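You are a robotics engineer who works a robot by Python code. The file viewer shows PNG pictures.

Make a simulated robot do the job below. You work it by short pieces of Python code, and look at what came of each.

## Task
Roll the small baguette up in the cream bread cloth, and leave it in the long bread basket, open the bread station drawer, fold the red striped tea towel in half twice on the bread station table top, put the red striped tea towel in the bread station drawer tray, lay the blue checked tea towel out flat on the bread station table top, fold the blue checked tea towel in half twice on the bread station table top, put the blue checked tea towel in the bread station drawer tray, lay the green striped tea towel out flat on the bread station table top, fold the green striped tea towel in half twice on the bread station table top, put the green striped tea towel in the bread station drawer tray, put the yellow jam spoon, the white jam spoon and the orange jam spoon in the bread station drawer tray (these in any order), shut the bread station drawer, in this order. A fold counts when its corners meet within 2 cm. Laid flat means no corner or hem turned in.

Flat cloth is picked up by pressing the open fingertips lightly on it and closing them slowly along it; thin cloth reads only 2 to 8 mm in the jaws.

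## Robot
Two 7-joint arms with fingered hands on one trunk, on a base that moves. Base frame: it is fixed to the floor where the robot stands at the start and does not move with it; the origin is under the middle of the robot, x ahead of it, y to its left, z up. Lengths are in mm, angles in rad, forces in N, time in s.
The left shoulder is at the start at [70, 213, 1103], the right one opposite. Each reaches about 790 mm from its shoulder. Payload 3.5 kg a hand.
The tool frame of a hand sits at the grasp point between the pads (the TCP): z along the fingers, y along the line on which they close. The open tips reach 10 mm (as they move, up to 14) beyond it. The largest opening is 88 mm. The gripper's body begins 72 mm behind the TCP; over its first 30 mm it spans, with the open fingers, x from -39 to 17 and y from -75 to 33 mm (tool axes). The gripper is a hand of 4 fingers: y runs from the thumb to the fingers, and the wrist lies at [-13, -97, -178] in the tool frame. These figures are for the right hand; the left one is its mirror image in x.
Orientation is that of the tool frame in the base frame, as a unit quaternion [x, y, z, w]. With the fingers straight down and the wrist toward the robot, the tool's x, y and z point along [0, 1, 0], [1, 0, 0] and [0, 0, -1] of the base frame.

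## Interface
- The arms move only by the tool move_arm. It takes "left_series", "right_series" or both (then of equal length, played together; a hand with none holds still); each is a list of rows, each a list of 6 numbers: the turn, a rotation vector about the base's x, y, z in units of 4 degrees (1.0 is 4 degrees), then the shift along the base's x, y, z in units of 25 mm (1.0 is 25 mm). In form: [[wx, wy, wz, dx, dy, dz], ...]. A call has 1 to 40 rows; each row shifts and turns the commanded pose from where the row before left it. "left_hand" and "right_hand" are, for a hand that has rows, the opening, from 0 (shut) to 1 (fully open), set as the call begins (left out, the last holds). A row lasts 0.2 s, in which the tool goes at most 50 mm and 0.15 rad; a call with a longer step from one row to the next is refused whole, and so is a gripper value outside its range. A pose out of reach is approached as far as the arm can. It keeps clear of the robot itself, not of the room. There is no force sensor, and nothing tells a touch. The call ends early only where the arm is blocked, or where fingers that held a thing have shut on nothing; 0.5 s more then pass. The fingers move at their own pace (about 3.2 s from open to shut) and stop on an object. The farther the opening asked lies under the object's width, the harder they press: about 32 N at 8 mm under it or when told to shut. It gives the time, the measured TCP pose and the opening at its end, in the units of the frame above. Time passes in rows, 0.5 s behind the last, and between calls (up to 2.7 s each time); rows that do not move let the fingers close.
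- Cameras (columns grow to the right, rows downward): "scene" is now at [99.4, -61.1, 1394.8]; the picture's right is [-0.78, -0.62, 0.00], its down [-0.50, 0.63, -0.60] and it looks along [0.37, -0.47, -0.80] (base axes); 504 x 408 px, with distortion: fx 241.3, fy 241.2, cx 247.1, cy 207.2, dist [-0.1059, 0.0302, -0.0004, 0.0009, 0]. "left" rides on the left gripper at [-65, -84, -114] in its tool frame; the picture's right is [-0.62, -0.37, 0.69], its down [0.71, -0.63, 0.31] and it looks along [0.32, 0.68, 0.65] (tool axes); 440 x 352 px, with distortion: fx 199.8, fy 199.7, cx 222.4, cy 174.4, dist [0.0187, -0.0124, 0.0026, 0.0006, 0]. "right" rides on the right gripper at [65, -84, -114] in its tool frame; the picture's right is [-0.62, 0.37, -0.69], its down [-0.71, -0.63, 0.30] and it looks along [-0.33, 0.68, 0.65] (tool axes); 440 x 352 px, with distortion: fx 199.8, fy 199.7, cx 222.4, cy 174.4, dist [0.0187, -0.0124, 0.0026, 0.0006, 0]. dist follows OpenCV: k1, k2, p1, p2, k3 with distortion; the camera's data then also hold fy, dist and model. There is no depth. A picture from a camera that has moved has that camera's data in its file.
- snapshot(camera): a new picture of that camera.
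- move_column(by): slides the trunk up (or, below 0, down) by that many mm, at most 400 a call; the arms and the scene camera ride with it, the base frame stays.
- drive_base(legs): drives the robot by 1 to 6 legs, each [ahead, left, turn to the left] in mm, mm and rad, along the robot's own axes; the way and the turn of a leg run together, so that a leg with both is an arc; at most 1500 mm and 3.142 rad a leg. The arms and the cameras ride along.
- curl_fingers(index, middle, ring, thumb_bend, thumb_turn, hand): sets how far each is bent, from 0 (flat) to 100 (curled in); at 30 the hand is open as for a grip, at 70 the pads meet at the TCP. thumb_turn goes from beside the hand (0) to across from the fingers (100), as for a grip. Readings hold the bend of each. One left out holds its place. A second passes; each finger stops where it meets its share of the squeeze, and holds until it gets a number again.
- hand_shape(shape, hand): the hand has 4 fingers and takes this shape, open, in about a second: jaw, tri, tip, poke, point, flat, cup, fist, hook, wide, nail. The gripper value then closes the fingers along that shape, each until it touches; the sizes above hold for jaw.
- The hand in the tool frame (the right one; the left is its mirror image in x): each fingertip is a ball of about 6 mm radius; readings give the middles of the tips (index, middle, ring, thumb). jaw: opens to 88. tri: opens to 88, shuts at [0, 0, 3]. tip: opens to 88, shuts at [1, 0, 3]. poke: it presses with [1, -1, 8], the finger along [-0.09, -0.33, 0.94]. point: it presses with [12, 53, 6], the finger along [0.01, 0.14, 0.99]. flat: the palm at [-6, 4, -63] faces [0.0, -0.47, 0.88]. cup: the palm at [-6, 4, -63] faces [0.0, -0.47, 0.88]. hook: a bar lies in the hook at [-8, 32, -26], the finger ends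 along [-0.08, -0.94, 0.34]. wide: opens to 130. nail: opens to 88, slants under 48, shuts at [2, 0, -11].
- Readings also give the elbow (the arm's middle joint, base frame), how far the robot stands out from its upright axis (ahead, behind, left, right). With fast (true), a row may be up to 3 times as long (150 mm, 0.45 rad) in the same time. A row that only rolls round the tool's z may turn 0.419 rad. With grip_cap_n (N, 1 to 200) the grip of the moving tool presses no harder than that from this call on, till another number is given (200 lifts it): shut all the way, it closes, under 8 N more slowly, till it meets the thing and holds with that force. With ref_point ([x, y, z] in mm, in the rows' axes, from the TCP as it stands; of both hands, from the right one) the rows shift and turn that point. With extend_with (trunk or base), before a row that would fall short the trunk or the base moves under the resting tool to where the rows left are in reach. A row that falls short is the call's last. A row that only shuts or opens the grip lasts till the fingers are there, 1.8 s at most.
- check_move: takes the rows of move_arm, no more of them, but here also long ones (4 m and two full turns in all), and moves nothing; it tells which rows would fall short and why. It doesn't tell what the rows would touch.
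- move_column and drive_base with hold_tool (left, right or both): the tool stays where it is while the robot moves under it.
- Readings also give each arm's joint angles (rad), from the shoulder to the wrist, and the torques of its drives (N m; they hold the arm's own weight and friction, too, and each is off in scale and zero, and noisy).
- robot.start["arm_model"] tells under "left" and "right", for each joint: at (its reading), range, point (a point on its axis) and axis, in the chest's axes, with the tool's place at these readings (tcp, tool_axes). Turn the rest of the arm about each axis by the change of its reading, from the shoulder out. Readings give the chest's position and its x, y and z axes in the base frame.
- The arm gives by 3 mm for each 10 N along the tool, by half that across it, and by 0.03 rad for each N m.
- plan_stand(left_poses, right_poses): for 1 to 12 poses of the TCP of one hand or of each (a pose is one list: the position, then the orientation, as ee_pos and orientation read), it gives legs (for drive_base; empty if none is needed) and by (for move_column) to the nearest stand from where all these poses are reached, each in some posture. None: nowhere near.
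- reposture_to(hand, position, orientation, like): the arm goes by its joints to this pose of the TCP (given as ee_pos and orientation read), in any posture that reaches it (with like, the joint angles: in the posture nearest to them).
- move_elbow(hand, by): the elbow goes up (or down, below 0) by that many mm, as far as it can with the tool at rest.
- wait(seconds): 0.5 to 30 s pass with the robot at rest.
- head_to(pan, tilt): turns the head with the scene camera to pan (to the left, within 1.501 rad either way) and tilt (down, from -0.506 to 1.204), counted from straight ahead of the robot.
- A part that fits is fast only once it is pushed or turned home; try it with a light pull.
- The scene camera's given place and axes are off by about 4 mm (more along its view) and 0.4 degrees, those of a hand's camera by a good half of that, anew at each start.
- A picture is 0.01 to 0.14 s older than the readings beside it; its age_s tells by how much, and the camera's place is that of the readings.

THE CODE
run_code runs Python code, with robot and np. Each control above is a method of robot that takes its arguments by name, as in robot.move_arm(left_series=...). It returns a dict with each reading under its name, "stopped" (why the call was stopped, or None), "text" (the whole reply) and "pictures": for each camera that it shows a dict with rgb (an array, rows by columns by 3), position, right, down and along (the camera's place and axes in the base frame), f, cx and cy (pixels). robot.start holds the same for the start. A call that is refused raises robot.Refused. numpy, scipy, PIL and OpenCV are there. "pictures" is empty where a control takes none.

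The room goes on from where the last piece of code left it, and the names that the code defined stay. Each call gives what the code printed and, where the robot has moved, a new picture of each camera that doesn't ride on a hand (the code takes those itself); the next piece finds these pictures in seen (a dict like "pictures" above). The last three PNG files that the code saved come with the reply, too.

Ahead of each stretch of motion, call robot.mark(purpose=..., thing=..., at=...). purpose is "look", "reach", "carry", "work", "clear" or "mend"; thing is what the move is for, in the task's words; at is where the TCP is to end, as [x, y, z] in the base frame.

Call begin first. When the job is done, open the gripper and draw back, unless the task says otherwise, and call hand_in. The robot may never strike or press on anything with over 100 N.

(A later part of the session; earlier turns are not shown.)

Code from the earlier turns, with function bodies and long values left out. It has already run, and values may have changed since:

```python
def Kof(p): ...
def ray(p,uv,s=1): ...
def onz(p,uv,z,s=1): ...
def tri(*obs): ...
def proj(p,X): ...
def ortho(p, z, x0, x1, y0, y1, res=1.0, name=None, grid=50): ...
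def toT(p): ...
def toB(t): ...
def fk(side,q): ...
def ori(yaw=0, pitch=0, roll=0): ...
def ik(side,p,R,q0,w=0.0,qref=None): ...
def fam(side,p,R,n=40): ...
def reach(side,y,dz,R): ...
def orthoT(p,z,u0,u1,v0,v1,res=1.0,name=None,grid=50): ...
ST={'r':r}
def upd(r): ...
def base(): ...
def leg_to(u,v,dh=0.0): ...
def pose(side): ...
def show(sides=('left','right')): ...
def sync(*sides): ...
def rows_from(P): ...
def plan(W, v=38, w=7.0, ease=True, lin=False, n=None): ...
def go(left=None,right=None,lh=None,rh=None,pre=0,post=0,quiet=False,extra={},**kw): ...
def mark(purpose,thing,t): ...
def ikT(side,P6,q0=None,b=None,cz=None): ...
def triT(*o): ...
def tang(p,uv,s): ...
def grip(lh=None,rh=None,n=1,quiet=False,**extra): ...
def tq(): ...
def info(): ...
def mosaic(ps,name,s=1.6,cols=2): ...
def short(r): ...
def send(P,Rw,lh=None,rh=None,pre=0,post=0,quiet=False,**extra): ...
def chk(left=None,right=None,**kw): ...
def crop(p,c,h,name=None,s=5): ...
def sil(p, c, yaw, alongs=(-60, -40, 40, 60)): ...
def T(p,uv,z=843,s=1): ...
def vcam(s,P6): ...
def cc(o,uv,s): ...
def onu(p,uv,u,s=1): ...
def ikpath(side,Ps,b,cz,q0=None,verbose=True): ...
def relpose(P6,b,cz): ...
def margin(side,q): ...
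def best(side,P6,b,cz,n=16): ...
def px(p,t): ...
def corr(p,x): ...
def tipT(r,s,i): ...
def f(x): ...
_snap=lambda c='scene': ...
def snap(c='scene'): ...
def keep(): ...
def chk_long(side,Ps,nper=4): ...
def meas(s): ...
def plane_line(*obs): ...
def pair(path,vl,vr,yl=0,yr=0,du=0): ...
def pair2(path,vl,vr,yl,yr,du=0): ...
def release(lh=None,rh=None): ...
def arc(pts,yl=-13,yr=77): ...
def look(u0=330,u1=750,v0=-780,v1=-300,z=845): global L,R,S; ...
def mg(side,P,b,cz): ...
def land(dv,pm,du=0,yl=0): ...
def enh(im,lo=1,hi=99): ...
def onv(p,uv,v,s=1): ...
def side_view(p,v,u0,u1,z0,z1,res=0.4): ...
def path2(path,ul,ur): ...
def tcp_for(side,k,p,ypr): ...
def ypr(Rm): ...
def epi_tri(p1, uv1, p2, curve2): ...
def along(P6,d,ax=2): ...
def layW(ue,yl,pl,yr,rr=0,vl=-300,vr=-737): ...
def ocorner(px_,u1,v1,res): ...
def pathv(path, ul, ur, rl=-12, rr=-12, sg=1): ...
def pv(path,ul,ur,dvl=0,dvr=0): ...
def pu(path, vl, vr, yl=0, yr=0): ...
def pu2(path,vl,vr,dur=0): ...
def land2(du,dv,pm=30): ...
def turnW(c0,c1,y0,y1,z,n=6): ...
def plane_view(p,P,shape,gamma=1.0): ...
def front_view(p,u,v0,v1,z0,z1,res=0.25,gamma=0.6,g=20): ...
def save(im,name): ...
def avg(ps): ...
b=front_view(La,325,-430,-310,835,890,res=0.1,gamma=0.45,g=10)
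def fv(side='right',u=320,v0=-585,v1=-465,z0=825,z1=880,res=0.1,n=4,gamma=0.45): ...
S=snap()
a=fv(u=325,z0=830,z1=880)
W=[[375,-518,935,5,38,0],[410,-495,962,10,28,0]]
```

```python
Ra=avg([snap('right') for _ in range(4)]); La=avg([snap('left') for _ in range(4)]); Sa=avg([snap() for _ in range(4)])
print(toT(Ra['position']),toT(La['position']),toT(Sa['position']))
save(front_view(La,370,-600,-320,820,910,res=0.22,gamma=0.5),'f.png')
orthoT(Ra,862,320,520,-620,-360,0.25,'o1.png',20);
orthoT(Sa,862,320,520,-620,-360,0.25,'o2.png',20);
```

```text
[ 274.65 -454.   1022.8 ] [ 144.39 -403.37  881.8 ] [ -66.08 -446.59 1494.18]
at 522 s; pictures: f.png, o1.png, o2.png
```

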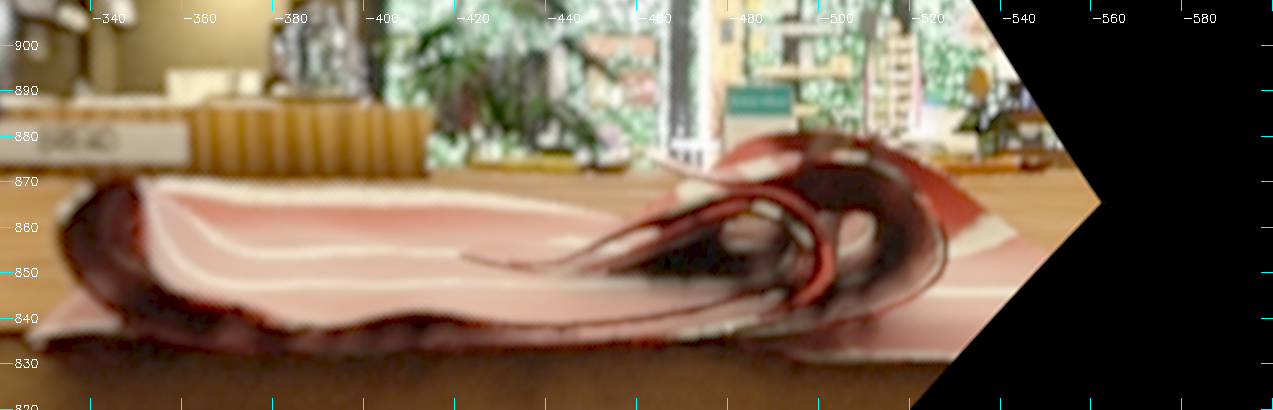

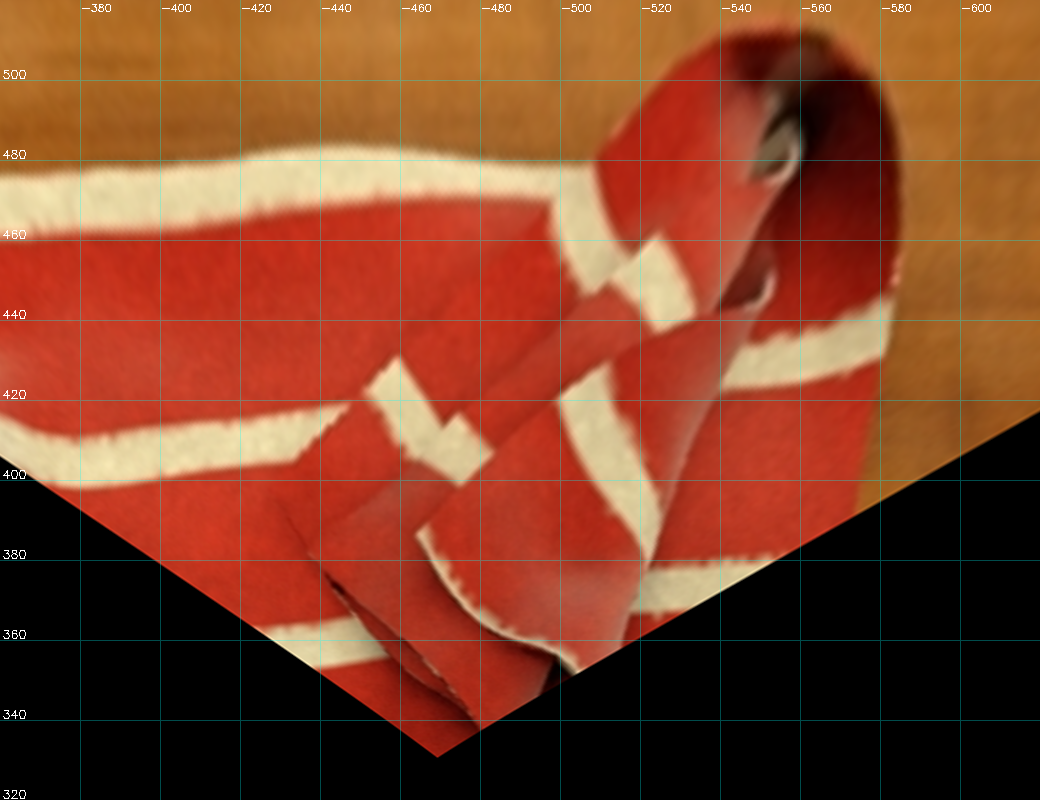

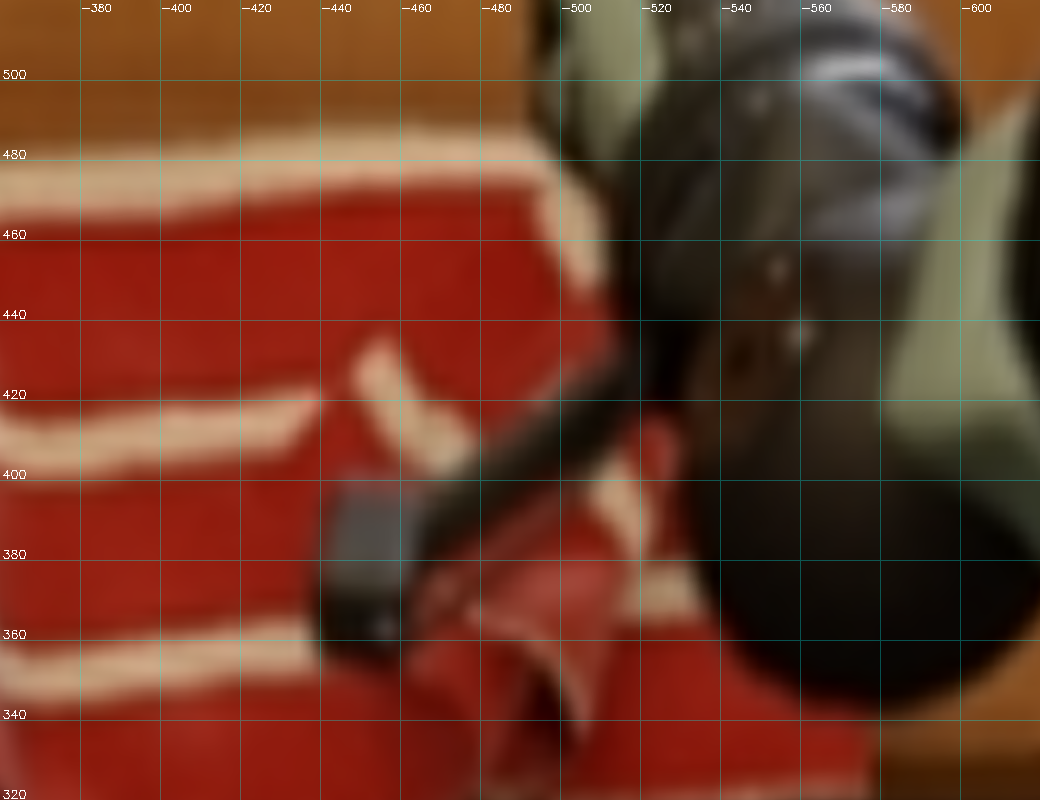

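```python
mark('mend','red striped tea towel',[330,-466,882])
Wl=[[280,-262,885,-15,48,0]]
Wr=[[360,-500,945,5,38,0],[322,-475,905,0,50,0],[326,-466,883,0,50,0]]
if chk(left=Wl,right=Wr):
    go(left=Wl,right=Wr,rh=0.5,post=2)
print(ST['r']['right_fingertips'])
a=fv(u=340,v0=-530,v1=-410,z0=835,z1=890)
b=fv('left',u=340,v0=-530,v1=-410,z0=835,z1=890)
save(np.vstack([a,b]),'f.png')
```

```text
Traceback (most recent call last):
  File "code186", line 4, in <module>
    if chk(left=Wl,right=Wr):
       ~~~^^^^^^^^^^^^^^^^^^
  File "code26", line 23, in chk
    P,Rw=plan(W,**kw)
         ~~~~^^^^^^^^
  File "code11", line 32, in plan
    P={s:(np.stack([np.interp(t,S,k[:,j]) for j in range(6)],1) if lin or m==2 else PchipInterpolator(S,k)(t)) for s,k in K.items()}
                    ~~~~~~~~~^^^^^^^^^^^^
ValueError: fp and xp are not of the same length.
at 522 s; pictures: none, as the robot has not moved
```

```python
Wl=[[282,-300,878,-7,49,0],[280,-270,884,-13,48,0],[280,-262,885,-15,48,0]]
if chk(left=Wl,right=Wr):
    go(left=Wl,right=Wr,rh=0.5,post=2)
print(ST['r']['right_fingertips'])
a=fv(u=340,v0=-530,v1=-410,z0=835,z1=890)
b=fv('left',u=340,v0=-530,v1=-410,z0=835,z1=890)
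save(np.vstack([a,b]),'f.png')
```

```text
6 rows: every row is in reach
t 523.5 stopped None base [-169.14 -448.41    0.01] chest z 1222.9
  left [ 280.5 -262.   884.6] ypr [-14.4  48.   -0.5] gap 24.6 bend [57.0, 93.0, 95.0, 58.0, 100.0] elbow [ -26.    2. 1057.] q [ 0.45  1.    1.51  2.01 -1.1   0.26 -2.46]
  right [ 326.3 -466.1  882.5] ypr [ 0.1 49.9 -0.1] gap 44.1 bend [49.0, 93.0, 95.0, 50.0, 100.0] elbow [ 190. -641. 1162.] q [ 1.44  0.    0.62  1.78  0.17  1.85 -0.46]
   err left [ 0.5 -0.  -0.4  0.6 -0.  -0.5]
   err right [ 0.3 -0.1 -0.5  0.1 -0.1 -0.1]
[[0.6, 27.8, 4.0], [-7.1, -3.4, -39.8], [-20.8, -6.1, -47.6], [-0.9, -29.1, 2.0]]
at 523 s; pictures: scene, f.png
```

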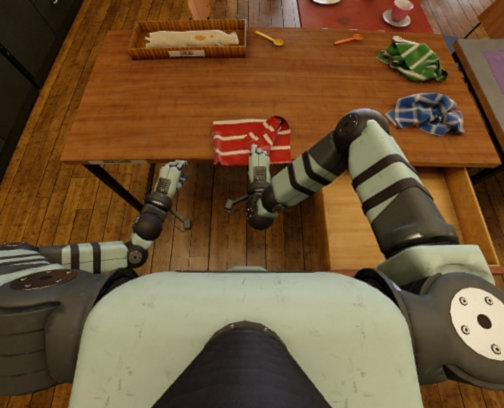

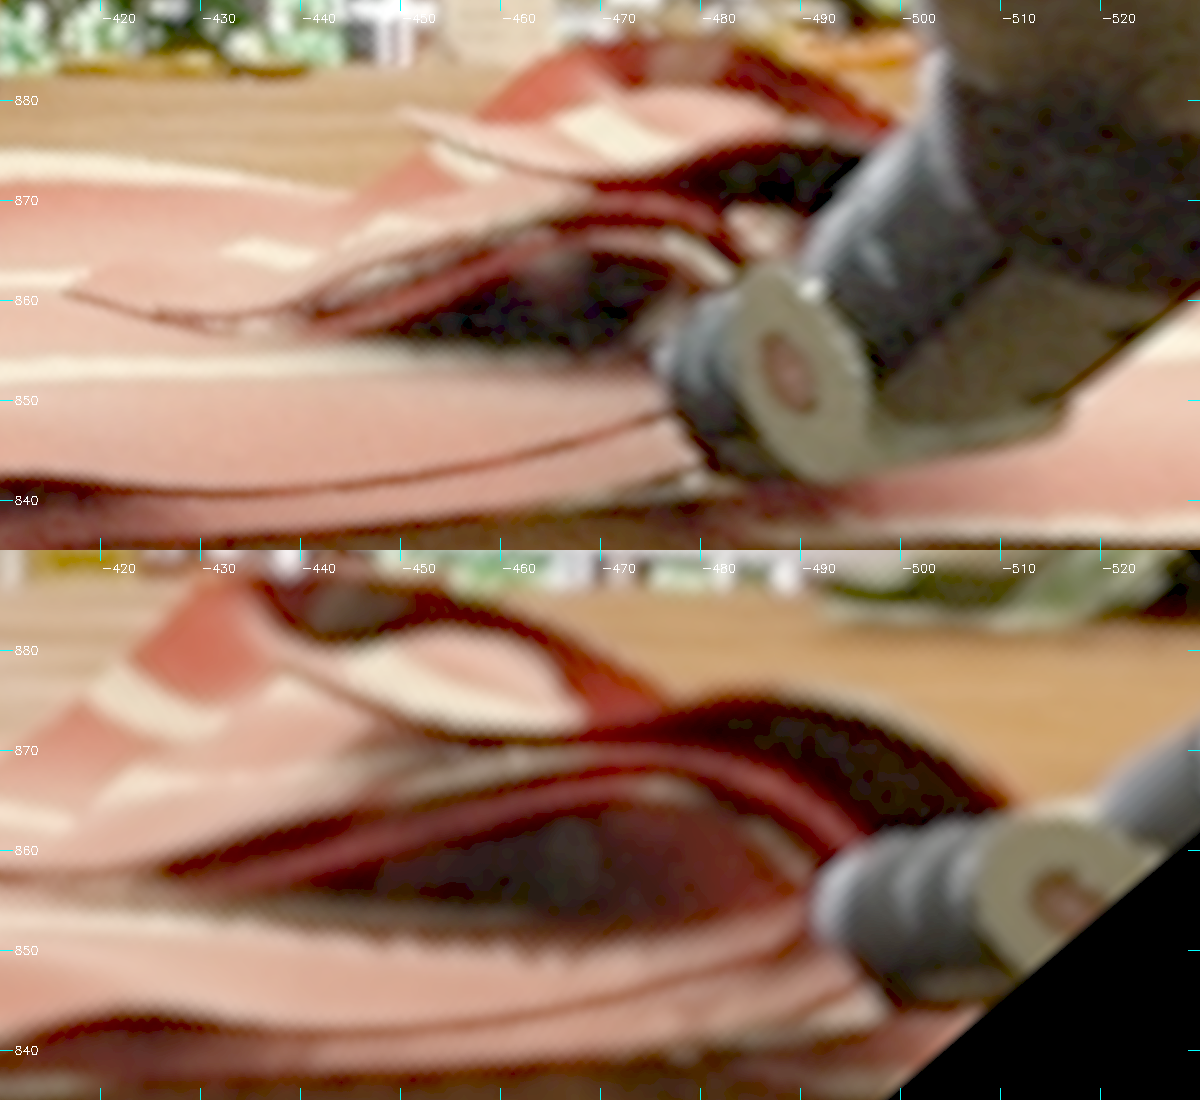

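```python
go(right=[[358,-466,883,0,50,0],[381,-473,885,0,50,0]],v=12)
a=fv(u=355,v0=-530,v1=-410,z0=835,z1=890)
b=fv('left',u=355,v0=-530,v1=-410,z0=835,z1=890)
save(np.vstack([a,b]),'f.png')
```

```text
t 525.0 stopped None base [-169.14 -448.41    0.01] chest z 1222.9
  right [ 382.3 -472.8  884.6] ypr [ 0.1 49.9 -0.1] gap 44.1 bend [49.0, 93.0, 95.0, 50.0, 100.0] elbow [ 192. -641. 1176.] q [ 1.49  0.    0.6   1.64  0.16  1.66 -0.44]
   err right [ 1.3  0.2 -0.4  0.1 -0.1 -0.1]
at 525 s; pictures: scene, f.png
```

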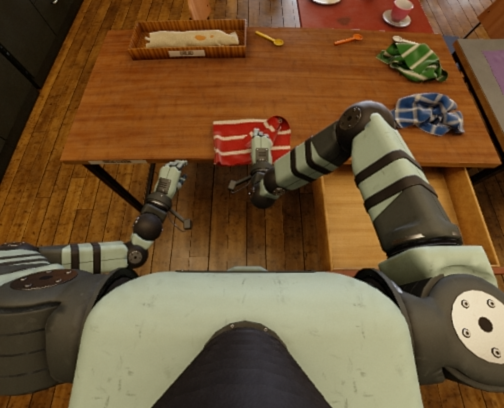

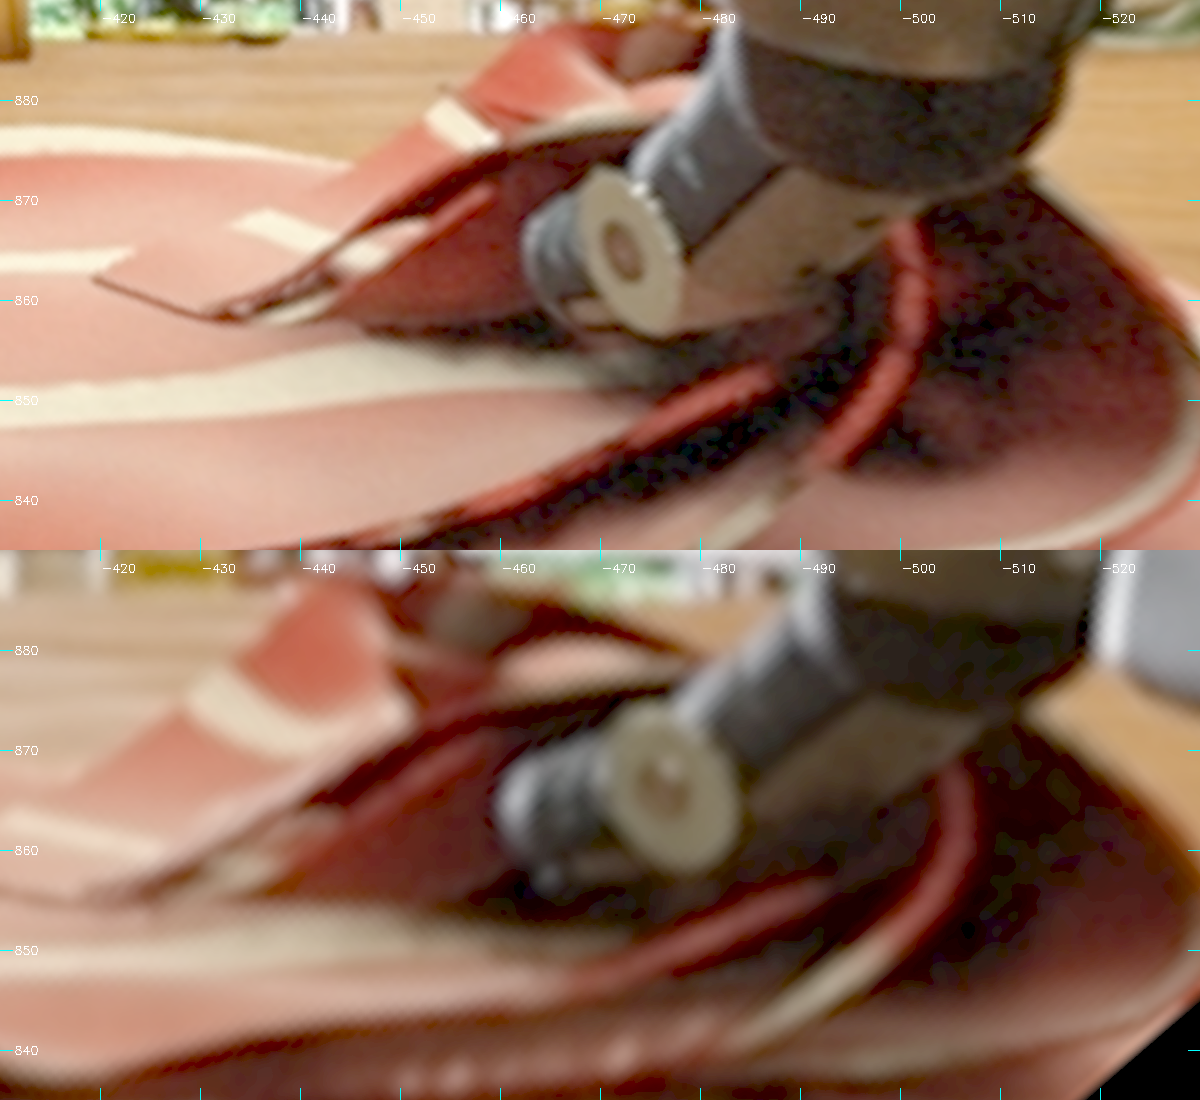

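```python
mark('work','red striped tea towel',[385,-535,900])
go(right=[[389,-492,897,0,50,0],[390,-515,902,0,50,0],[386,-535,900,0,50,0]],v=12)
Ra=avg([snap('right') for _ in range(3)]); La=avg([snap('left') for _ in range(3)])
save(np.vstack([front_view(Ra,355,-620,-420,825,915,res=0.17,gamma=0.5),front_view(La,355,-620,-420,825,915,res=0.17,gamma=0.5)]),'f.png')
S=snap(); orthoT(S,850,280,540,-640,-300,0.4,'o1.png',20);
```

```text
t 526.8 stopped None base [-169.14 -448.41    0.01] chest z 1222.9
  right [ 386.7 -535.   899.2] ypr [ 0.1 49.8  0. ] gap 44.1 bend [49.0, 93.0, 95.0, 50.0, 100.0] elbow [ 196. -664. 1212.] q [ 1.62  0.07  0.43  1.78  0.13  1.66 -0.3 ]
   err right [ 0.7 -0.  -0.8  0.1 -0.2  0. ]
at 527 s; pictures: scene, f.png, o1.png
```

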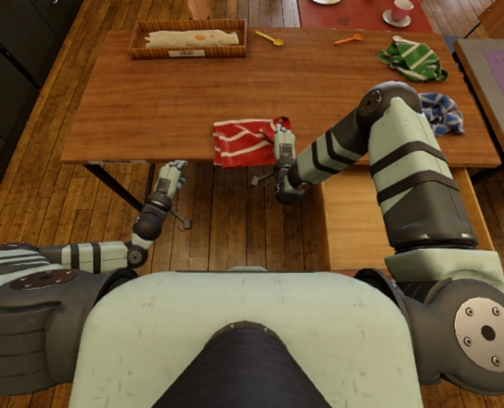

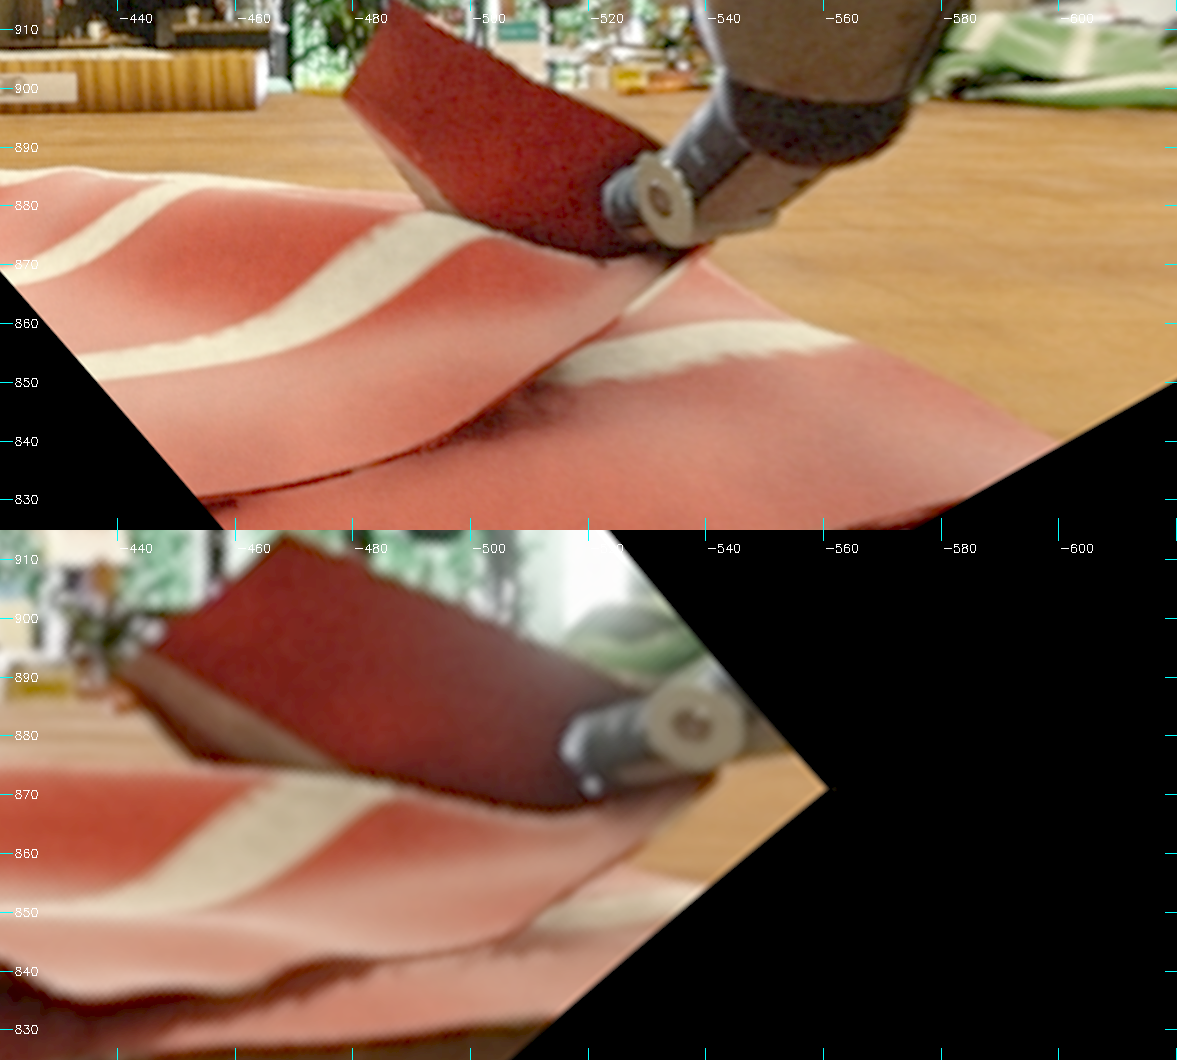

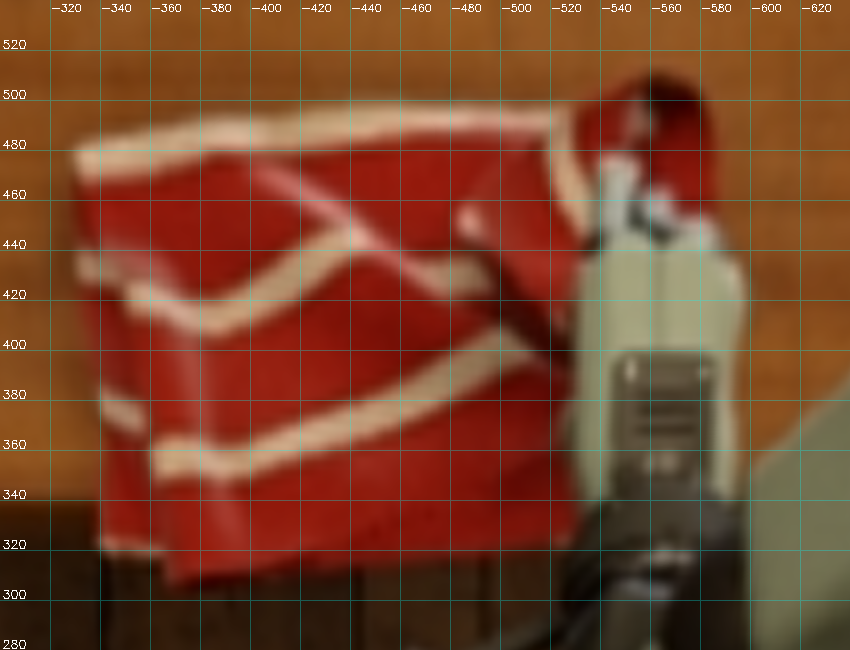

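```python
mark('mend','red striped tea towel',[330,-500,905])
go(right=[[376,-524,898,0,50,0],[350,-510,897,0,50,0],[322,-500,900,0,50,0]],v=15)
Ra=avg([snap('right') for _ in range(3)]); La=avg([snap('left') for _ in range(3)])
save(np.vstack([front_view(Ra,380,-600,-400,825,925,res=0.17,gamma=0.5),front_view(La,380,-600,-400,825,925,res=0.17,gamma=0.5)]),'f.png')
S=avg([snap() for _ in range(3)]); orthoT(S,865,280,540,-640,-300,0.4,'o1.png',20);
print(toT(Ra['position']),toT(La['position']),toT(S['position']))
```

```text
t 528.9 stopped None base [-169.14 -448.41    0.01] chest z 1222.9
  right [ 322.8 -499.3  899.7] ypr [ 0.2 49.9 -0.1] gap 44.1 bend [49.0, 93.0, 95.0, 50.0, 100.0] elbow [ 194. -660. 1187.] q [ 1.53  0.06  0.56  1.91  0.14  1.87 -0.42]
   err right [ 0.8  0.7 -0.3  0.2 -0.1 -0.1]
[ 181.58 -434.94  908.7 ] [ 127.51 -288.15  899.2 ] [ -66.42 -445.23 1494.38]
at 529 s; pictures: scene, f.png, o1.png
```

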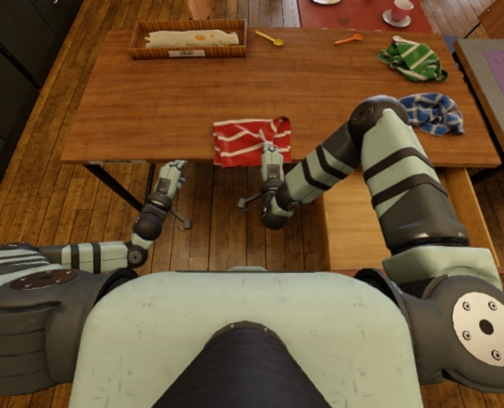

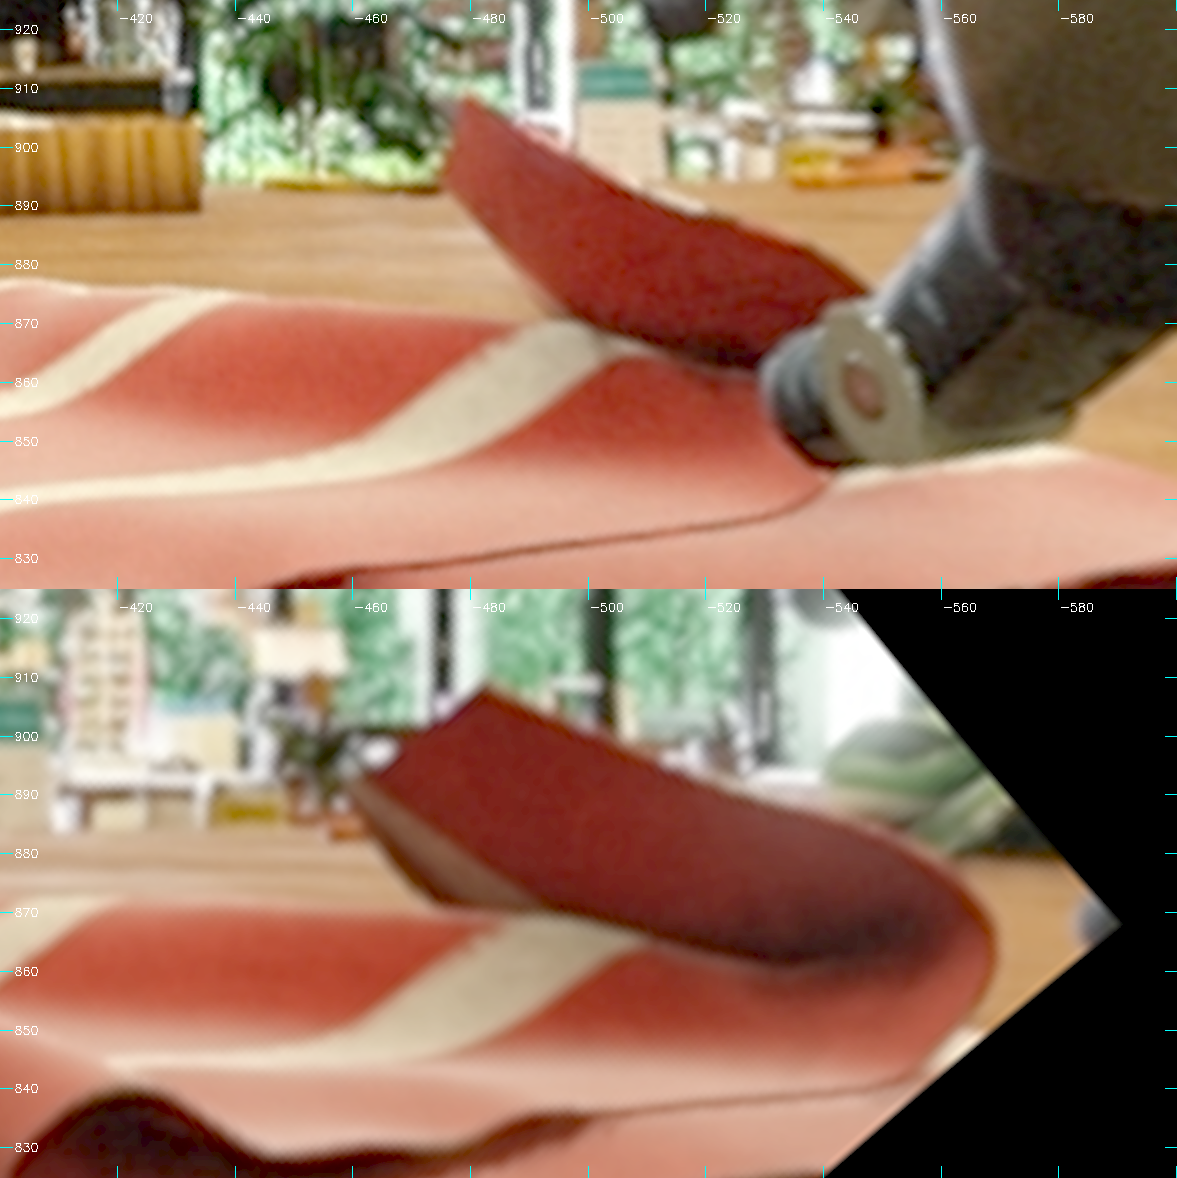

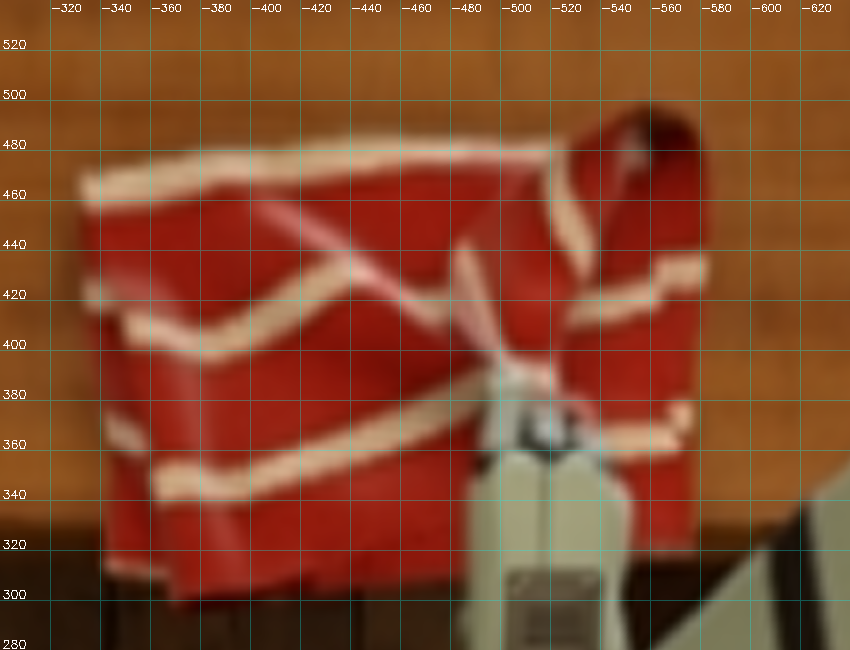

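```python
def th(W,ypr=(0,50,0),side='right'): return [tcp_for(side,3,p,ypr) for p in W]
mark('mend','red striped tea towel',[383,-565,913])
W=th([(340,-491,884),(382,-490,885)])
go(right=W,v=20,quiet=True)
W=th([(381,-499,900),(378,-519,908),(372,-545,904),(366,-566,890)])
go(right=W,v=14)
Ra=avg([snap('right') for _ in range(3)]); La=avg([snap('left') for _ in range(3)])
save(np.vstack([front_view(Ra,360,-650,-450,825,925,res=0.17,gamma=0.5),front_view(La,360,-600,-400,825,925,res=0.17,gamma=0.5)]),'f.png')
S=avg([snap() for _ in range(3)]); orthoT(S,850,280,540,-640,-300,0.4,'o1.png',20);
```

```text
t 532.9 stopped None base [-169.14 -448.41    0.01] chest z 1222.9
  right [ 384.  -565.1  913.5] ypr [-0.1 50.   0.1] gap 44.1 bend [49.0, 93.0, 95.0, 50.0, 100.0] elbow [ 196. -670. 1235.] q [ 1.7   0.08  0.33  1.86  0.1   1.66 -0.24]
   err right [ 0.8  0.7 -0.1 -0.1 -0.   0.1]
at 533 s; pictures: scene, f.png, o1.png
```

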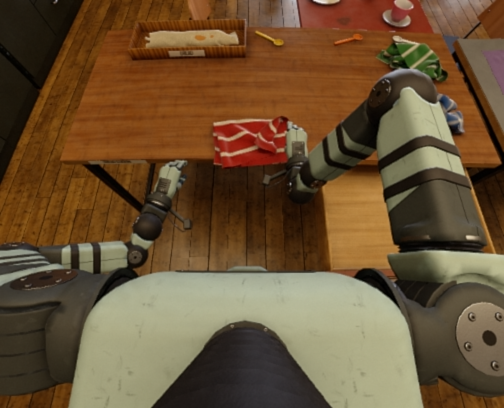

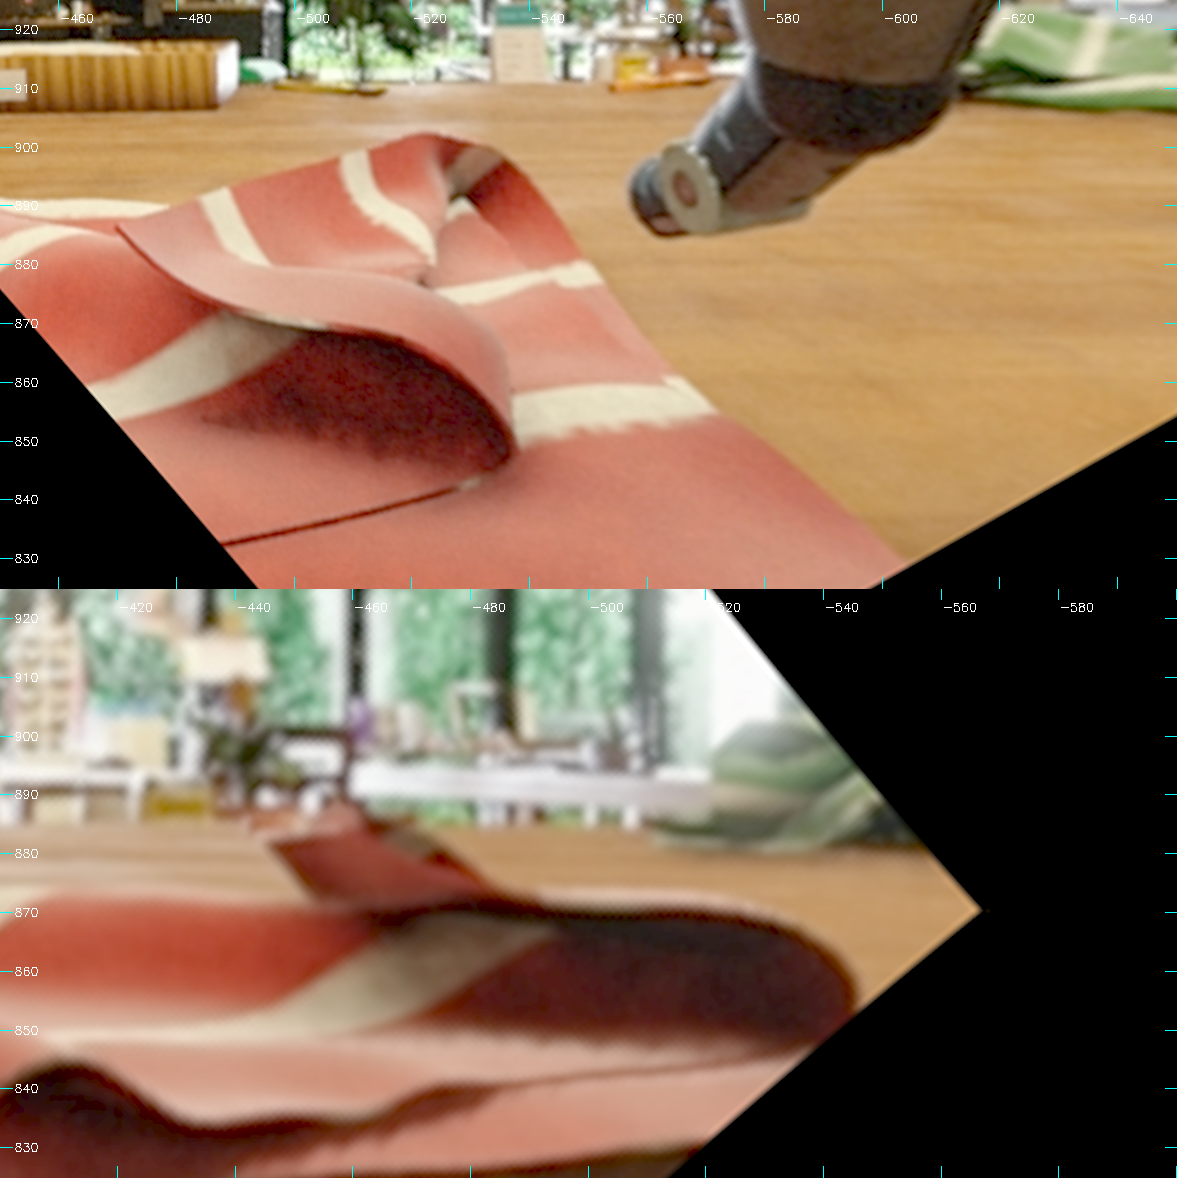

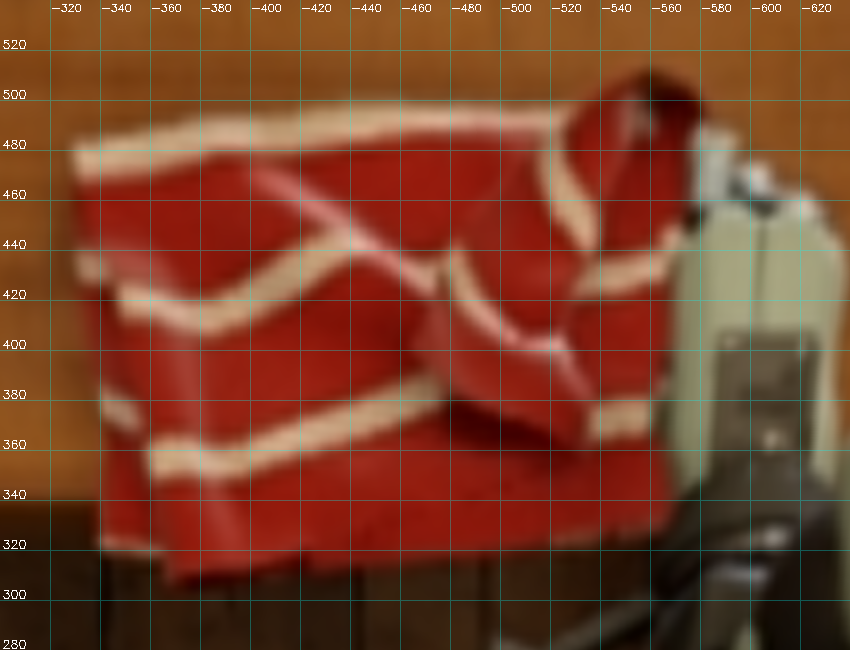

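```python
mark('reach','red striped tea towel',[403,-480,894])
W=th([(335,-530,890),(325,-470,880),(352,-447,868),(385,-447,866)])
if chk(right=W):
    go(right=W,v=25)
Ra=avg([snap('right') for _ in range(3)]); La=avg([snap('left') for _ in range(3)])
save(np.vstack([front_view(Ra,385,-530,-410,845,900,res=0.1,gamma=0.5,g=10),front_view(La,385,-530,-410,845,900,res=0.1,gamma=0.5,g=10)]),'f.png')
print(toT(Ra['position']),toT(La['position']))
```

```text
6 rows: every row is in reach
t 535.3 stopped None base [-169.14 -448.41    0.01] chest z 1222.9
  right [ 403.8 -446.2  889.6] ypr [ 0.1 49.9 -0.1] gap 44.1 bend [49.0, 93.0, 95.0, 50.0, 100.0] elbow [ 191. -630. 1171.] q [ 1.47 -0.03  0.65  1.53  0.12  1.59 -0.53]
   err right [ 1.7  0.6  0.   0.1 -0.1 -0.1]
[ 262.88 -381.44  898.4 ] [ 127.44 -288.37  899.2 ]
at 535 s; pictures: scene, f.png
```

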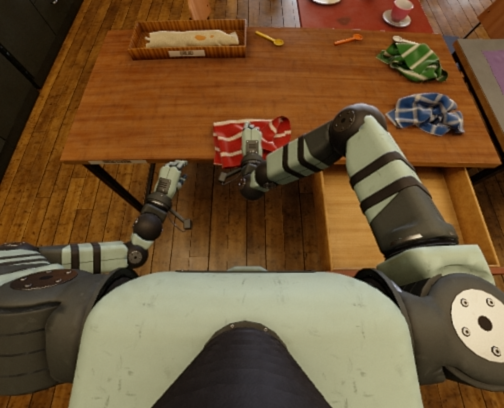

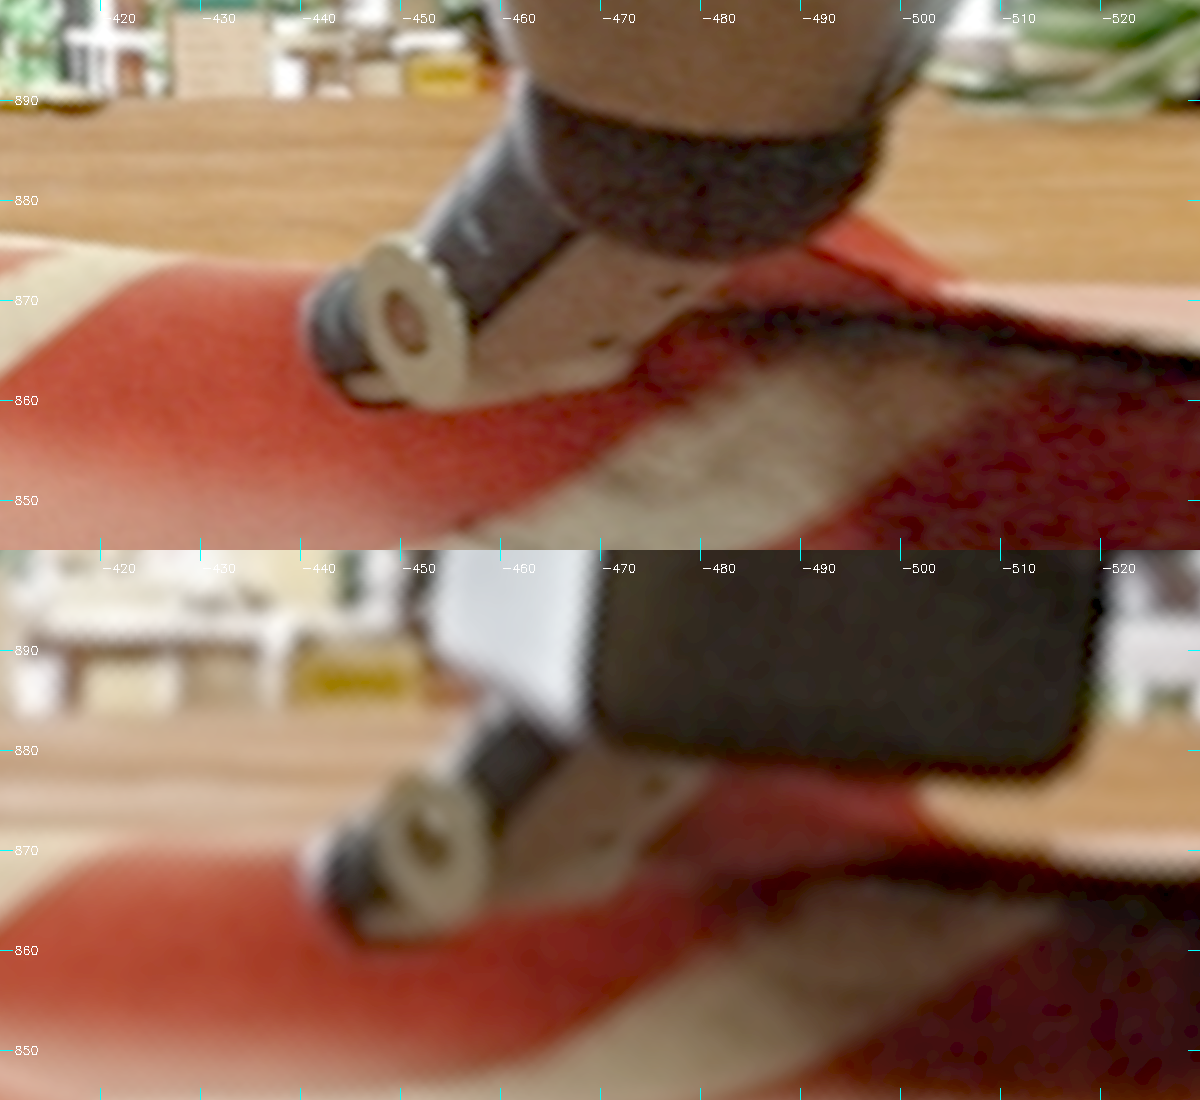

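```python
W=th([(383,-464,864),(384,-481,866),(385,-483,873)])
go(right=W,v=10)
Ra=avg([snap('right') for _ in range(3)]); La=avg([snap('left') for _ in range(3)])
save(np.vstack([front_view(Ra,385,-550,-430,845,900,res=0.1,gamma=0.5,g=10),front_view(La,385,-550,-430,845,900,res=0.1,gamma=0.5,g=10)]),'f.png')
S=avg([snap() for _ in range(3)]); orthoT(S,880,300,500,-600,-400,0.3,'o1.png',20);
```

```text
t 537.0 stopped None base [-169.14 -448.41    0.01] chest z 1222.9
  right [ 403.1 -482.3  896.2] ypr [ 0.1 49.9 -0.1] gap 44.1 bend [49.0, 93.0, 95.0, 50.0, 100.0] elbow [ 194. -648. 1191.] q [ 1.54  0.03  0.56  1.63  0.09  1.6  -0.47]
   err right [ 1.   0.5 -0.4  0.1 -0.1 -0.1]
at 537 s; pictures: scene, f.png, o1.png
```

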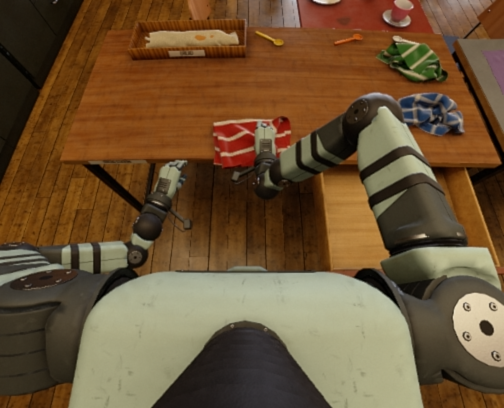

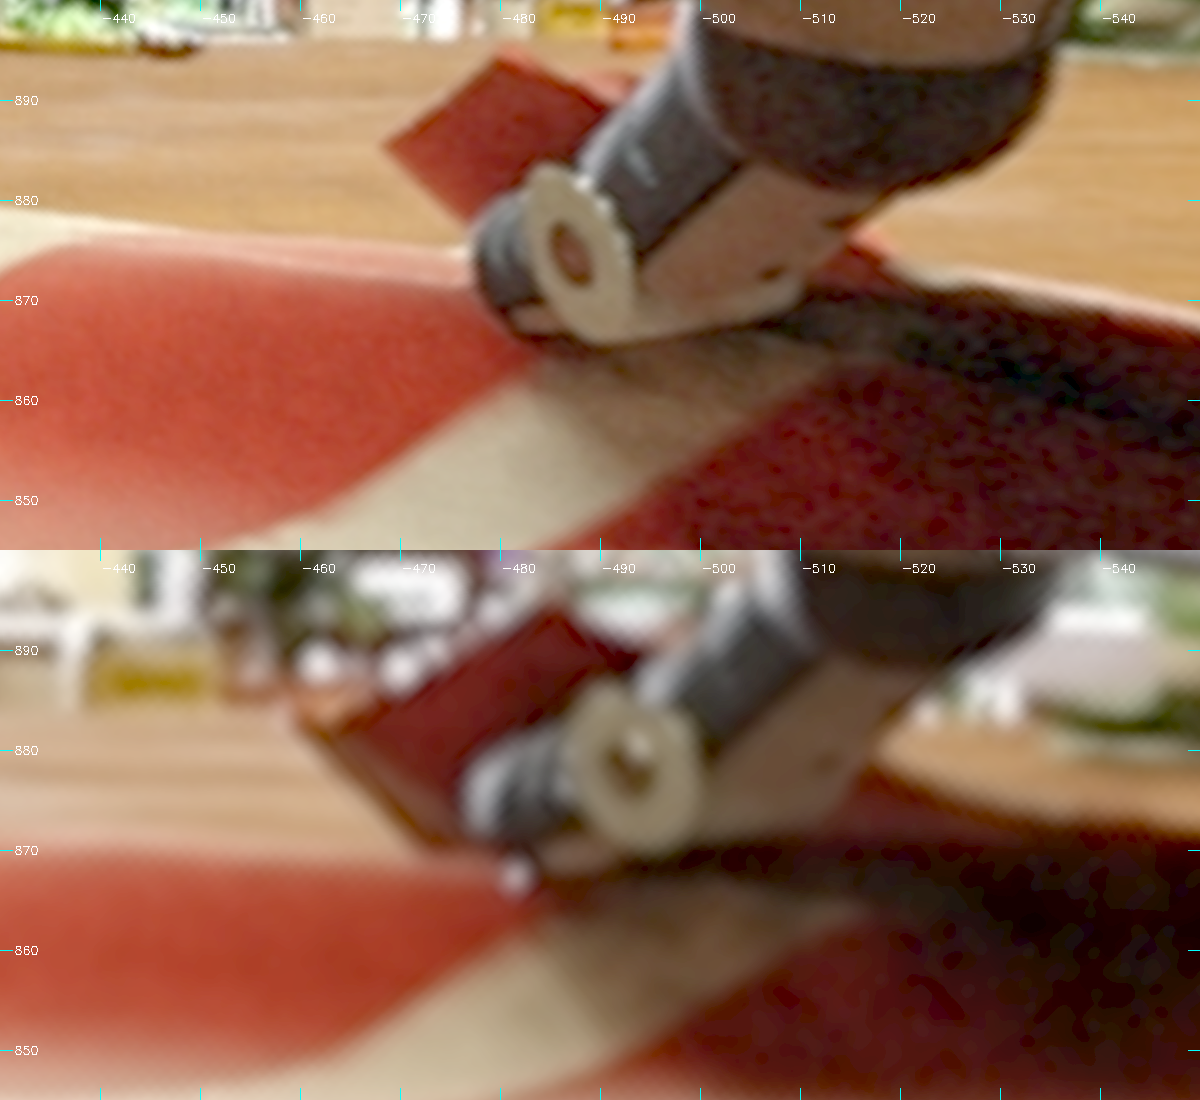

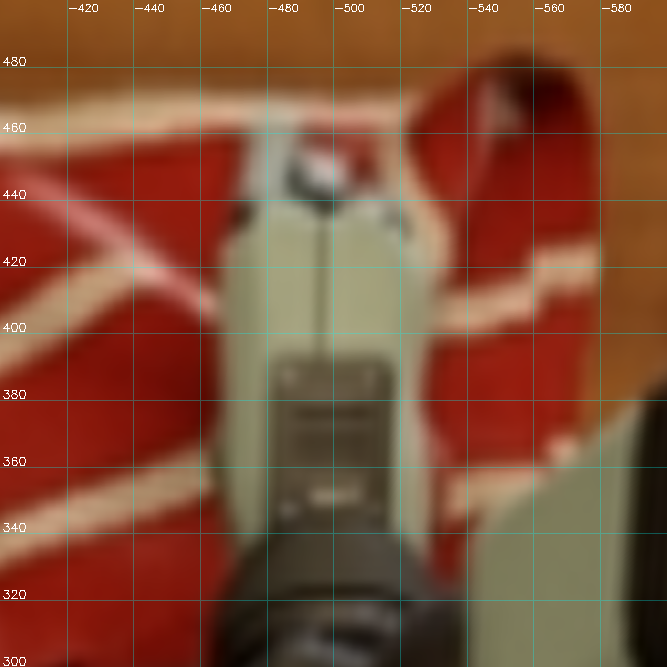

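```python
for r in (30,-30): print(r, ori(0,50,r).round(2).T)
def ypr_of(M):
    from scipy.optimize import least_squares
    best=None
    for y0 in (0,-60,60,-120,120):
        r=least_squares(lambda a:(ori(*a)-M).ravel(),[y0,30,0])
        if r.cost<1e-8 and (best is None or np.abs(r.x).sum()<np.abs(best).sum()): best=r.x
    return tuple(best.round(1))
from scipy.spatial.transform import Rotation as Rot_
def rollz(ypr,a): return ypr_of(ori(*ypr)@Rot_.from_euler('z',a,degrees=True).as_matrix())
for a in (30,60,80): 
    y=rollz((0,50,0),a); print(a,y,ori(*y).round(2).T.tolist())
```

```text
30 [[-0.38  0.87  0.32]
 [ 0.64  0.    0.77]
 [ 0.66  0.5  -0.56]]
-30 [[ 0.38  0.87 -0.32]
 [ 0.64  0.    0.77]
 [ 0.66 -0.5  -0.56]]
30 (np.float64(-41.9), np.float64(41.6), np.float64(30.8)) [[0.32, 0.87, 0.38], [0.56, -0.5, 0.66], [0.77, 0.0, -0.64]]
60 (np.float64(-69.6), np.float64(22.5), np.float64(45.9)) [[0.56, 0.5, 0.66], [0.32, -0.87, 0.38], [0.77, 0.0, -0.64]]
80 (np.float64(-83.5), np.float64(7.6), np.float64(49.6)) [[0.63, 0.17, 0.75], [0.11, -0.98, 0.13], [0.77, 0.0, -0.64]]
at 537 s; pictures: none, as the robot has not moved
```

```python
O30=(-41.9,41.6,30.8); O45=rollz((0,50,0),45); O60=(-69.6,22.5,45.9); O80=(-83.5,7.6,49.6)
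def tcp_closed(p,ypr): # thumb-ball centre p with the pinch shut
    return list(np.array(p,float)-ori(*ypr)@np.array([0,-5.5,3.5]))+list(ypr)
P1=tcp_for('right',3,(386,-484,874),O30); P2=tcp_closed((388,-486,877),O30)
Wf=[[395,-500,905,*O45],[392,-535,928,*O60],[385,-570,925,*O80]]
print(np.round(P1,1),np.round(P2,1))
if chk(right=[P1,P2]+Wf):
    go(right=[P1],v=12,w=10,quiet=True)
    go(right=[P2],rh=0.0,n=8,post=2,extra=dict(grip_cap_n=22))
    print(ST['r']['right_fingertips'])
Ra=avg([snap('right') for _ in range(3)]); La=avg([snap('left') for _ in range(3)])
save(np.vstack([front_view(Ra,385,-550,-430,845,900,res=0.1,gamma=0.5,g=10),front_view(La,385,-550,-430,845,900,res=0.1,gamma=0.5,g=10)]),'f.png')
mosaic([La,Ra],'m.png',2);
```

```text
[ 400.7 -498.4  894.7  -41.9   41.6   30.8] [ 388.4 -488.7  882.9  -41.9   41.6   30.8]
16 rows: every row is in reach
t 541.0 stopped None base [-169.14 -448.41    0.01] chest z 1222.9
  right [ 389.8 -488.1  882.6] ypr [-41.5  41.6  30.5] gap 0.0 bend [70.0, 93.0, 95.0, 70.0, 100.0] elbow [ 180. -672. 1126.] q [ 1.3   0.13  0.88  1.54 -0.03  1.77 -0.44]
   err right [ 1.5  0.7 -0.3  0.4 -0.  -0.3]
[[0.5, 3.5, 2.9], [-7.1, -3.4, -39.8], [-20.8, -6.3, -46.0], [0.1, -8.5, 2.7]]
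at 543 s; pictures: scene, f.png, m.png
```

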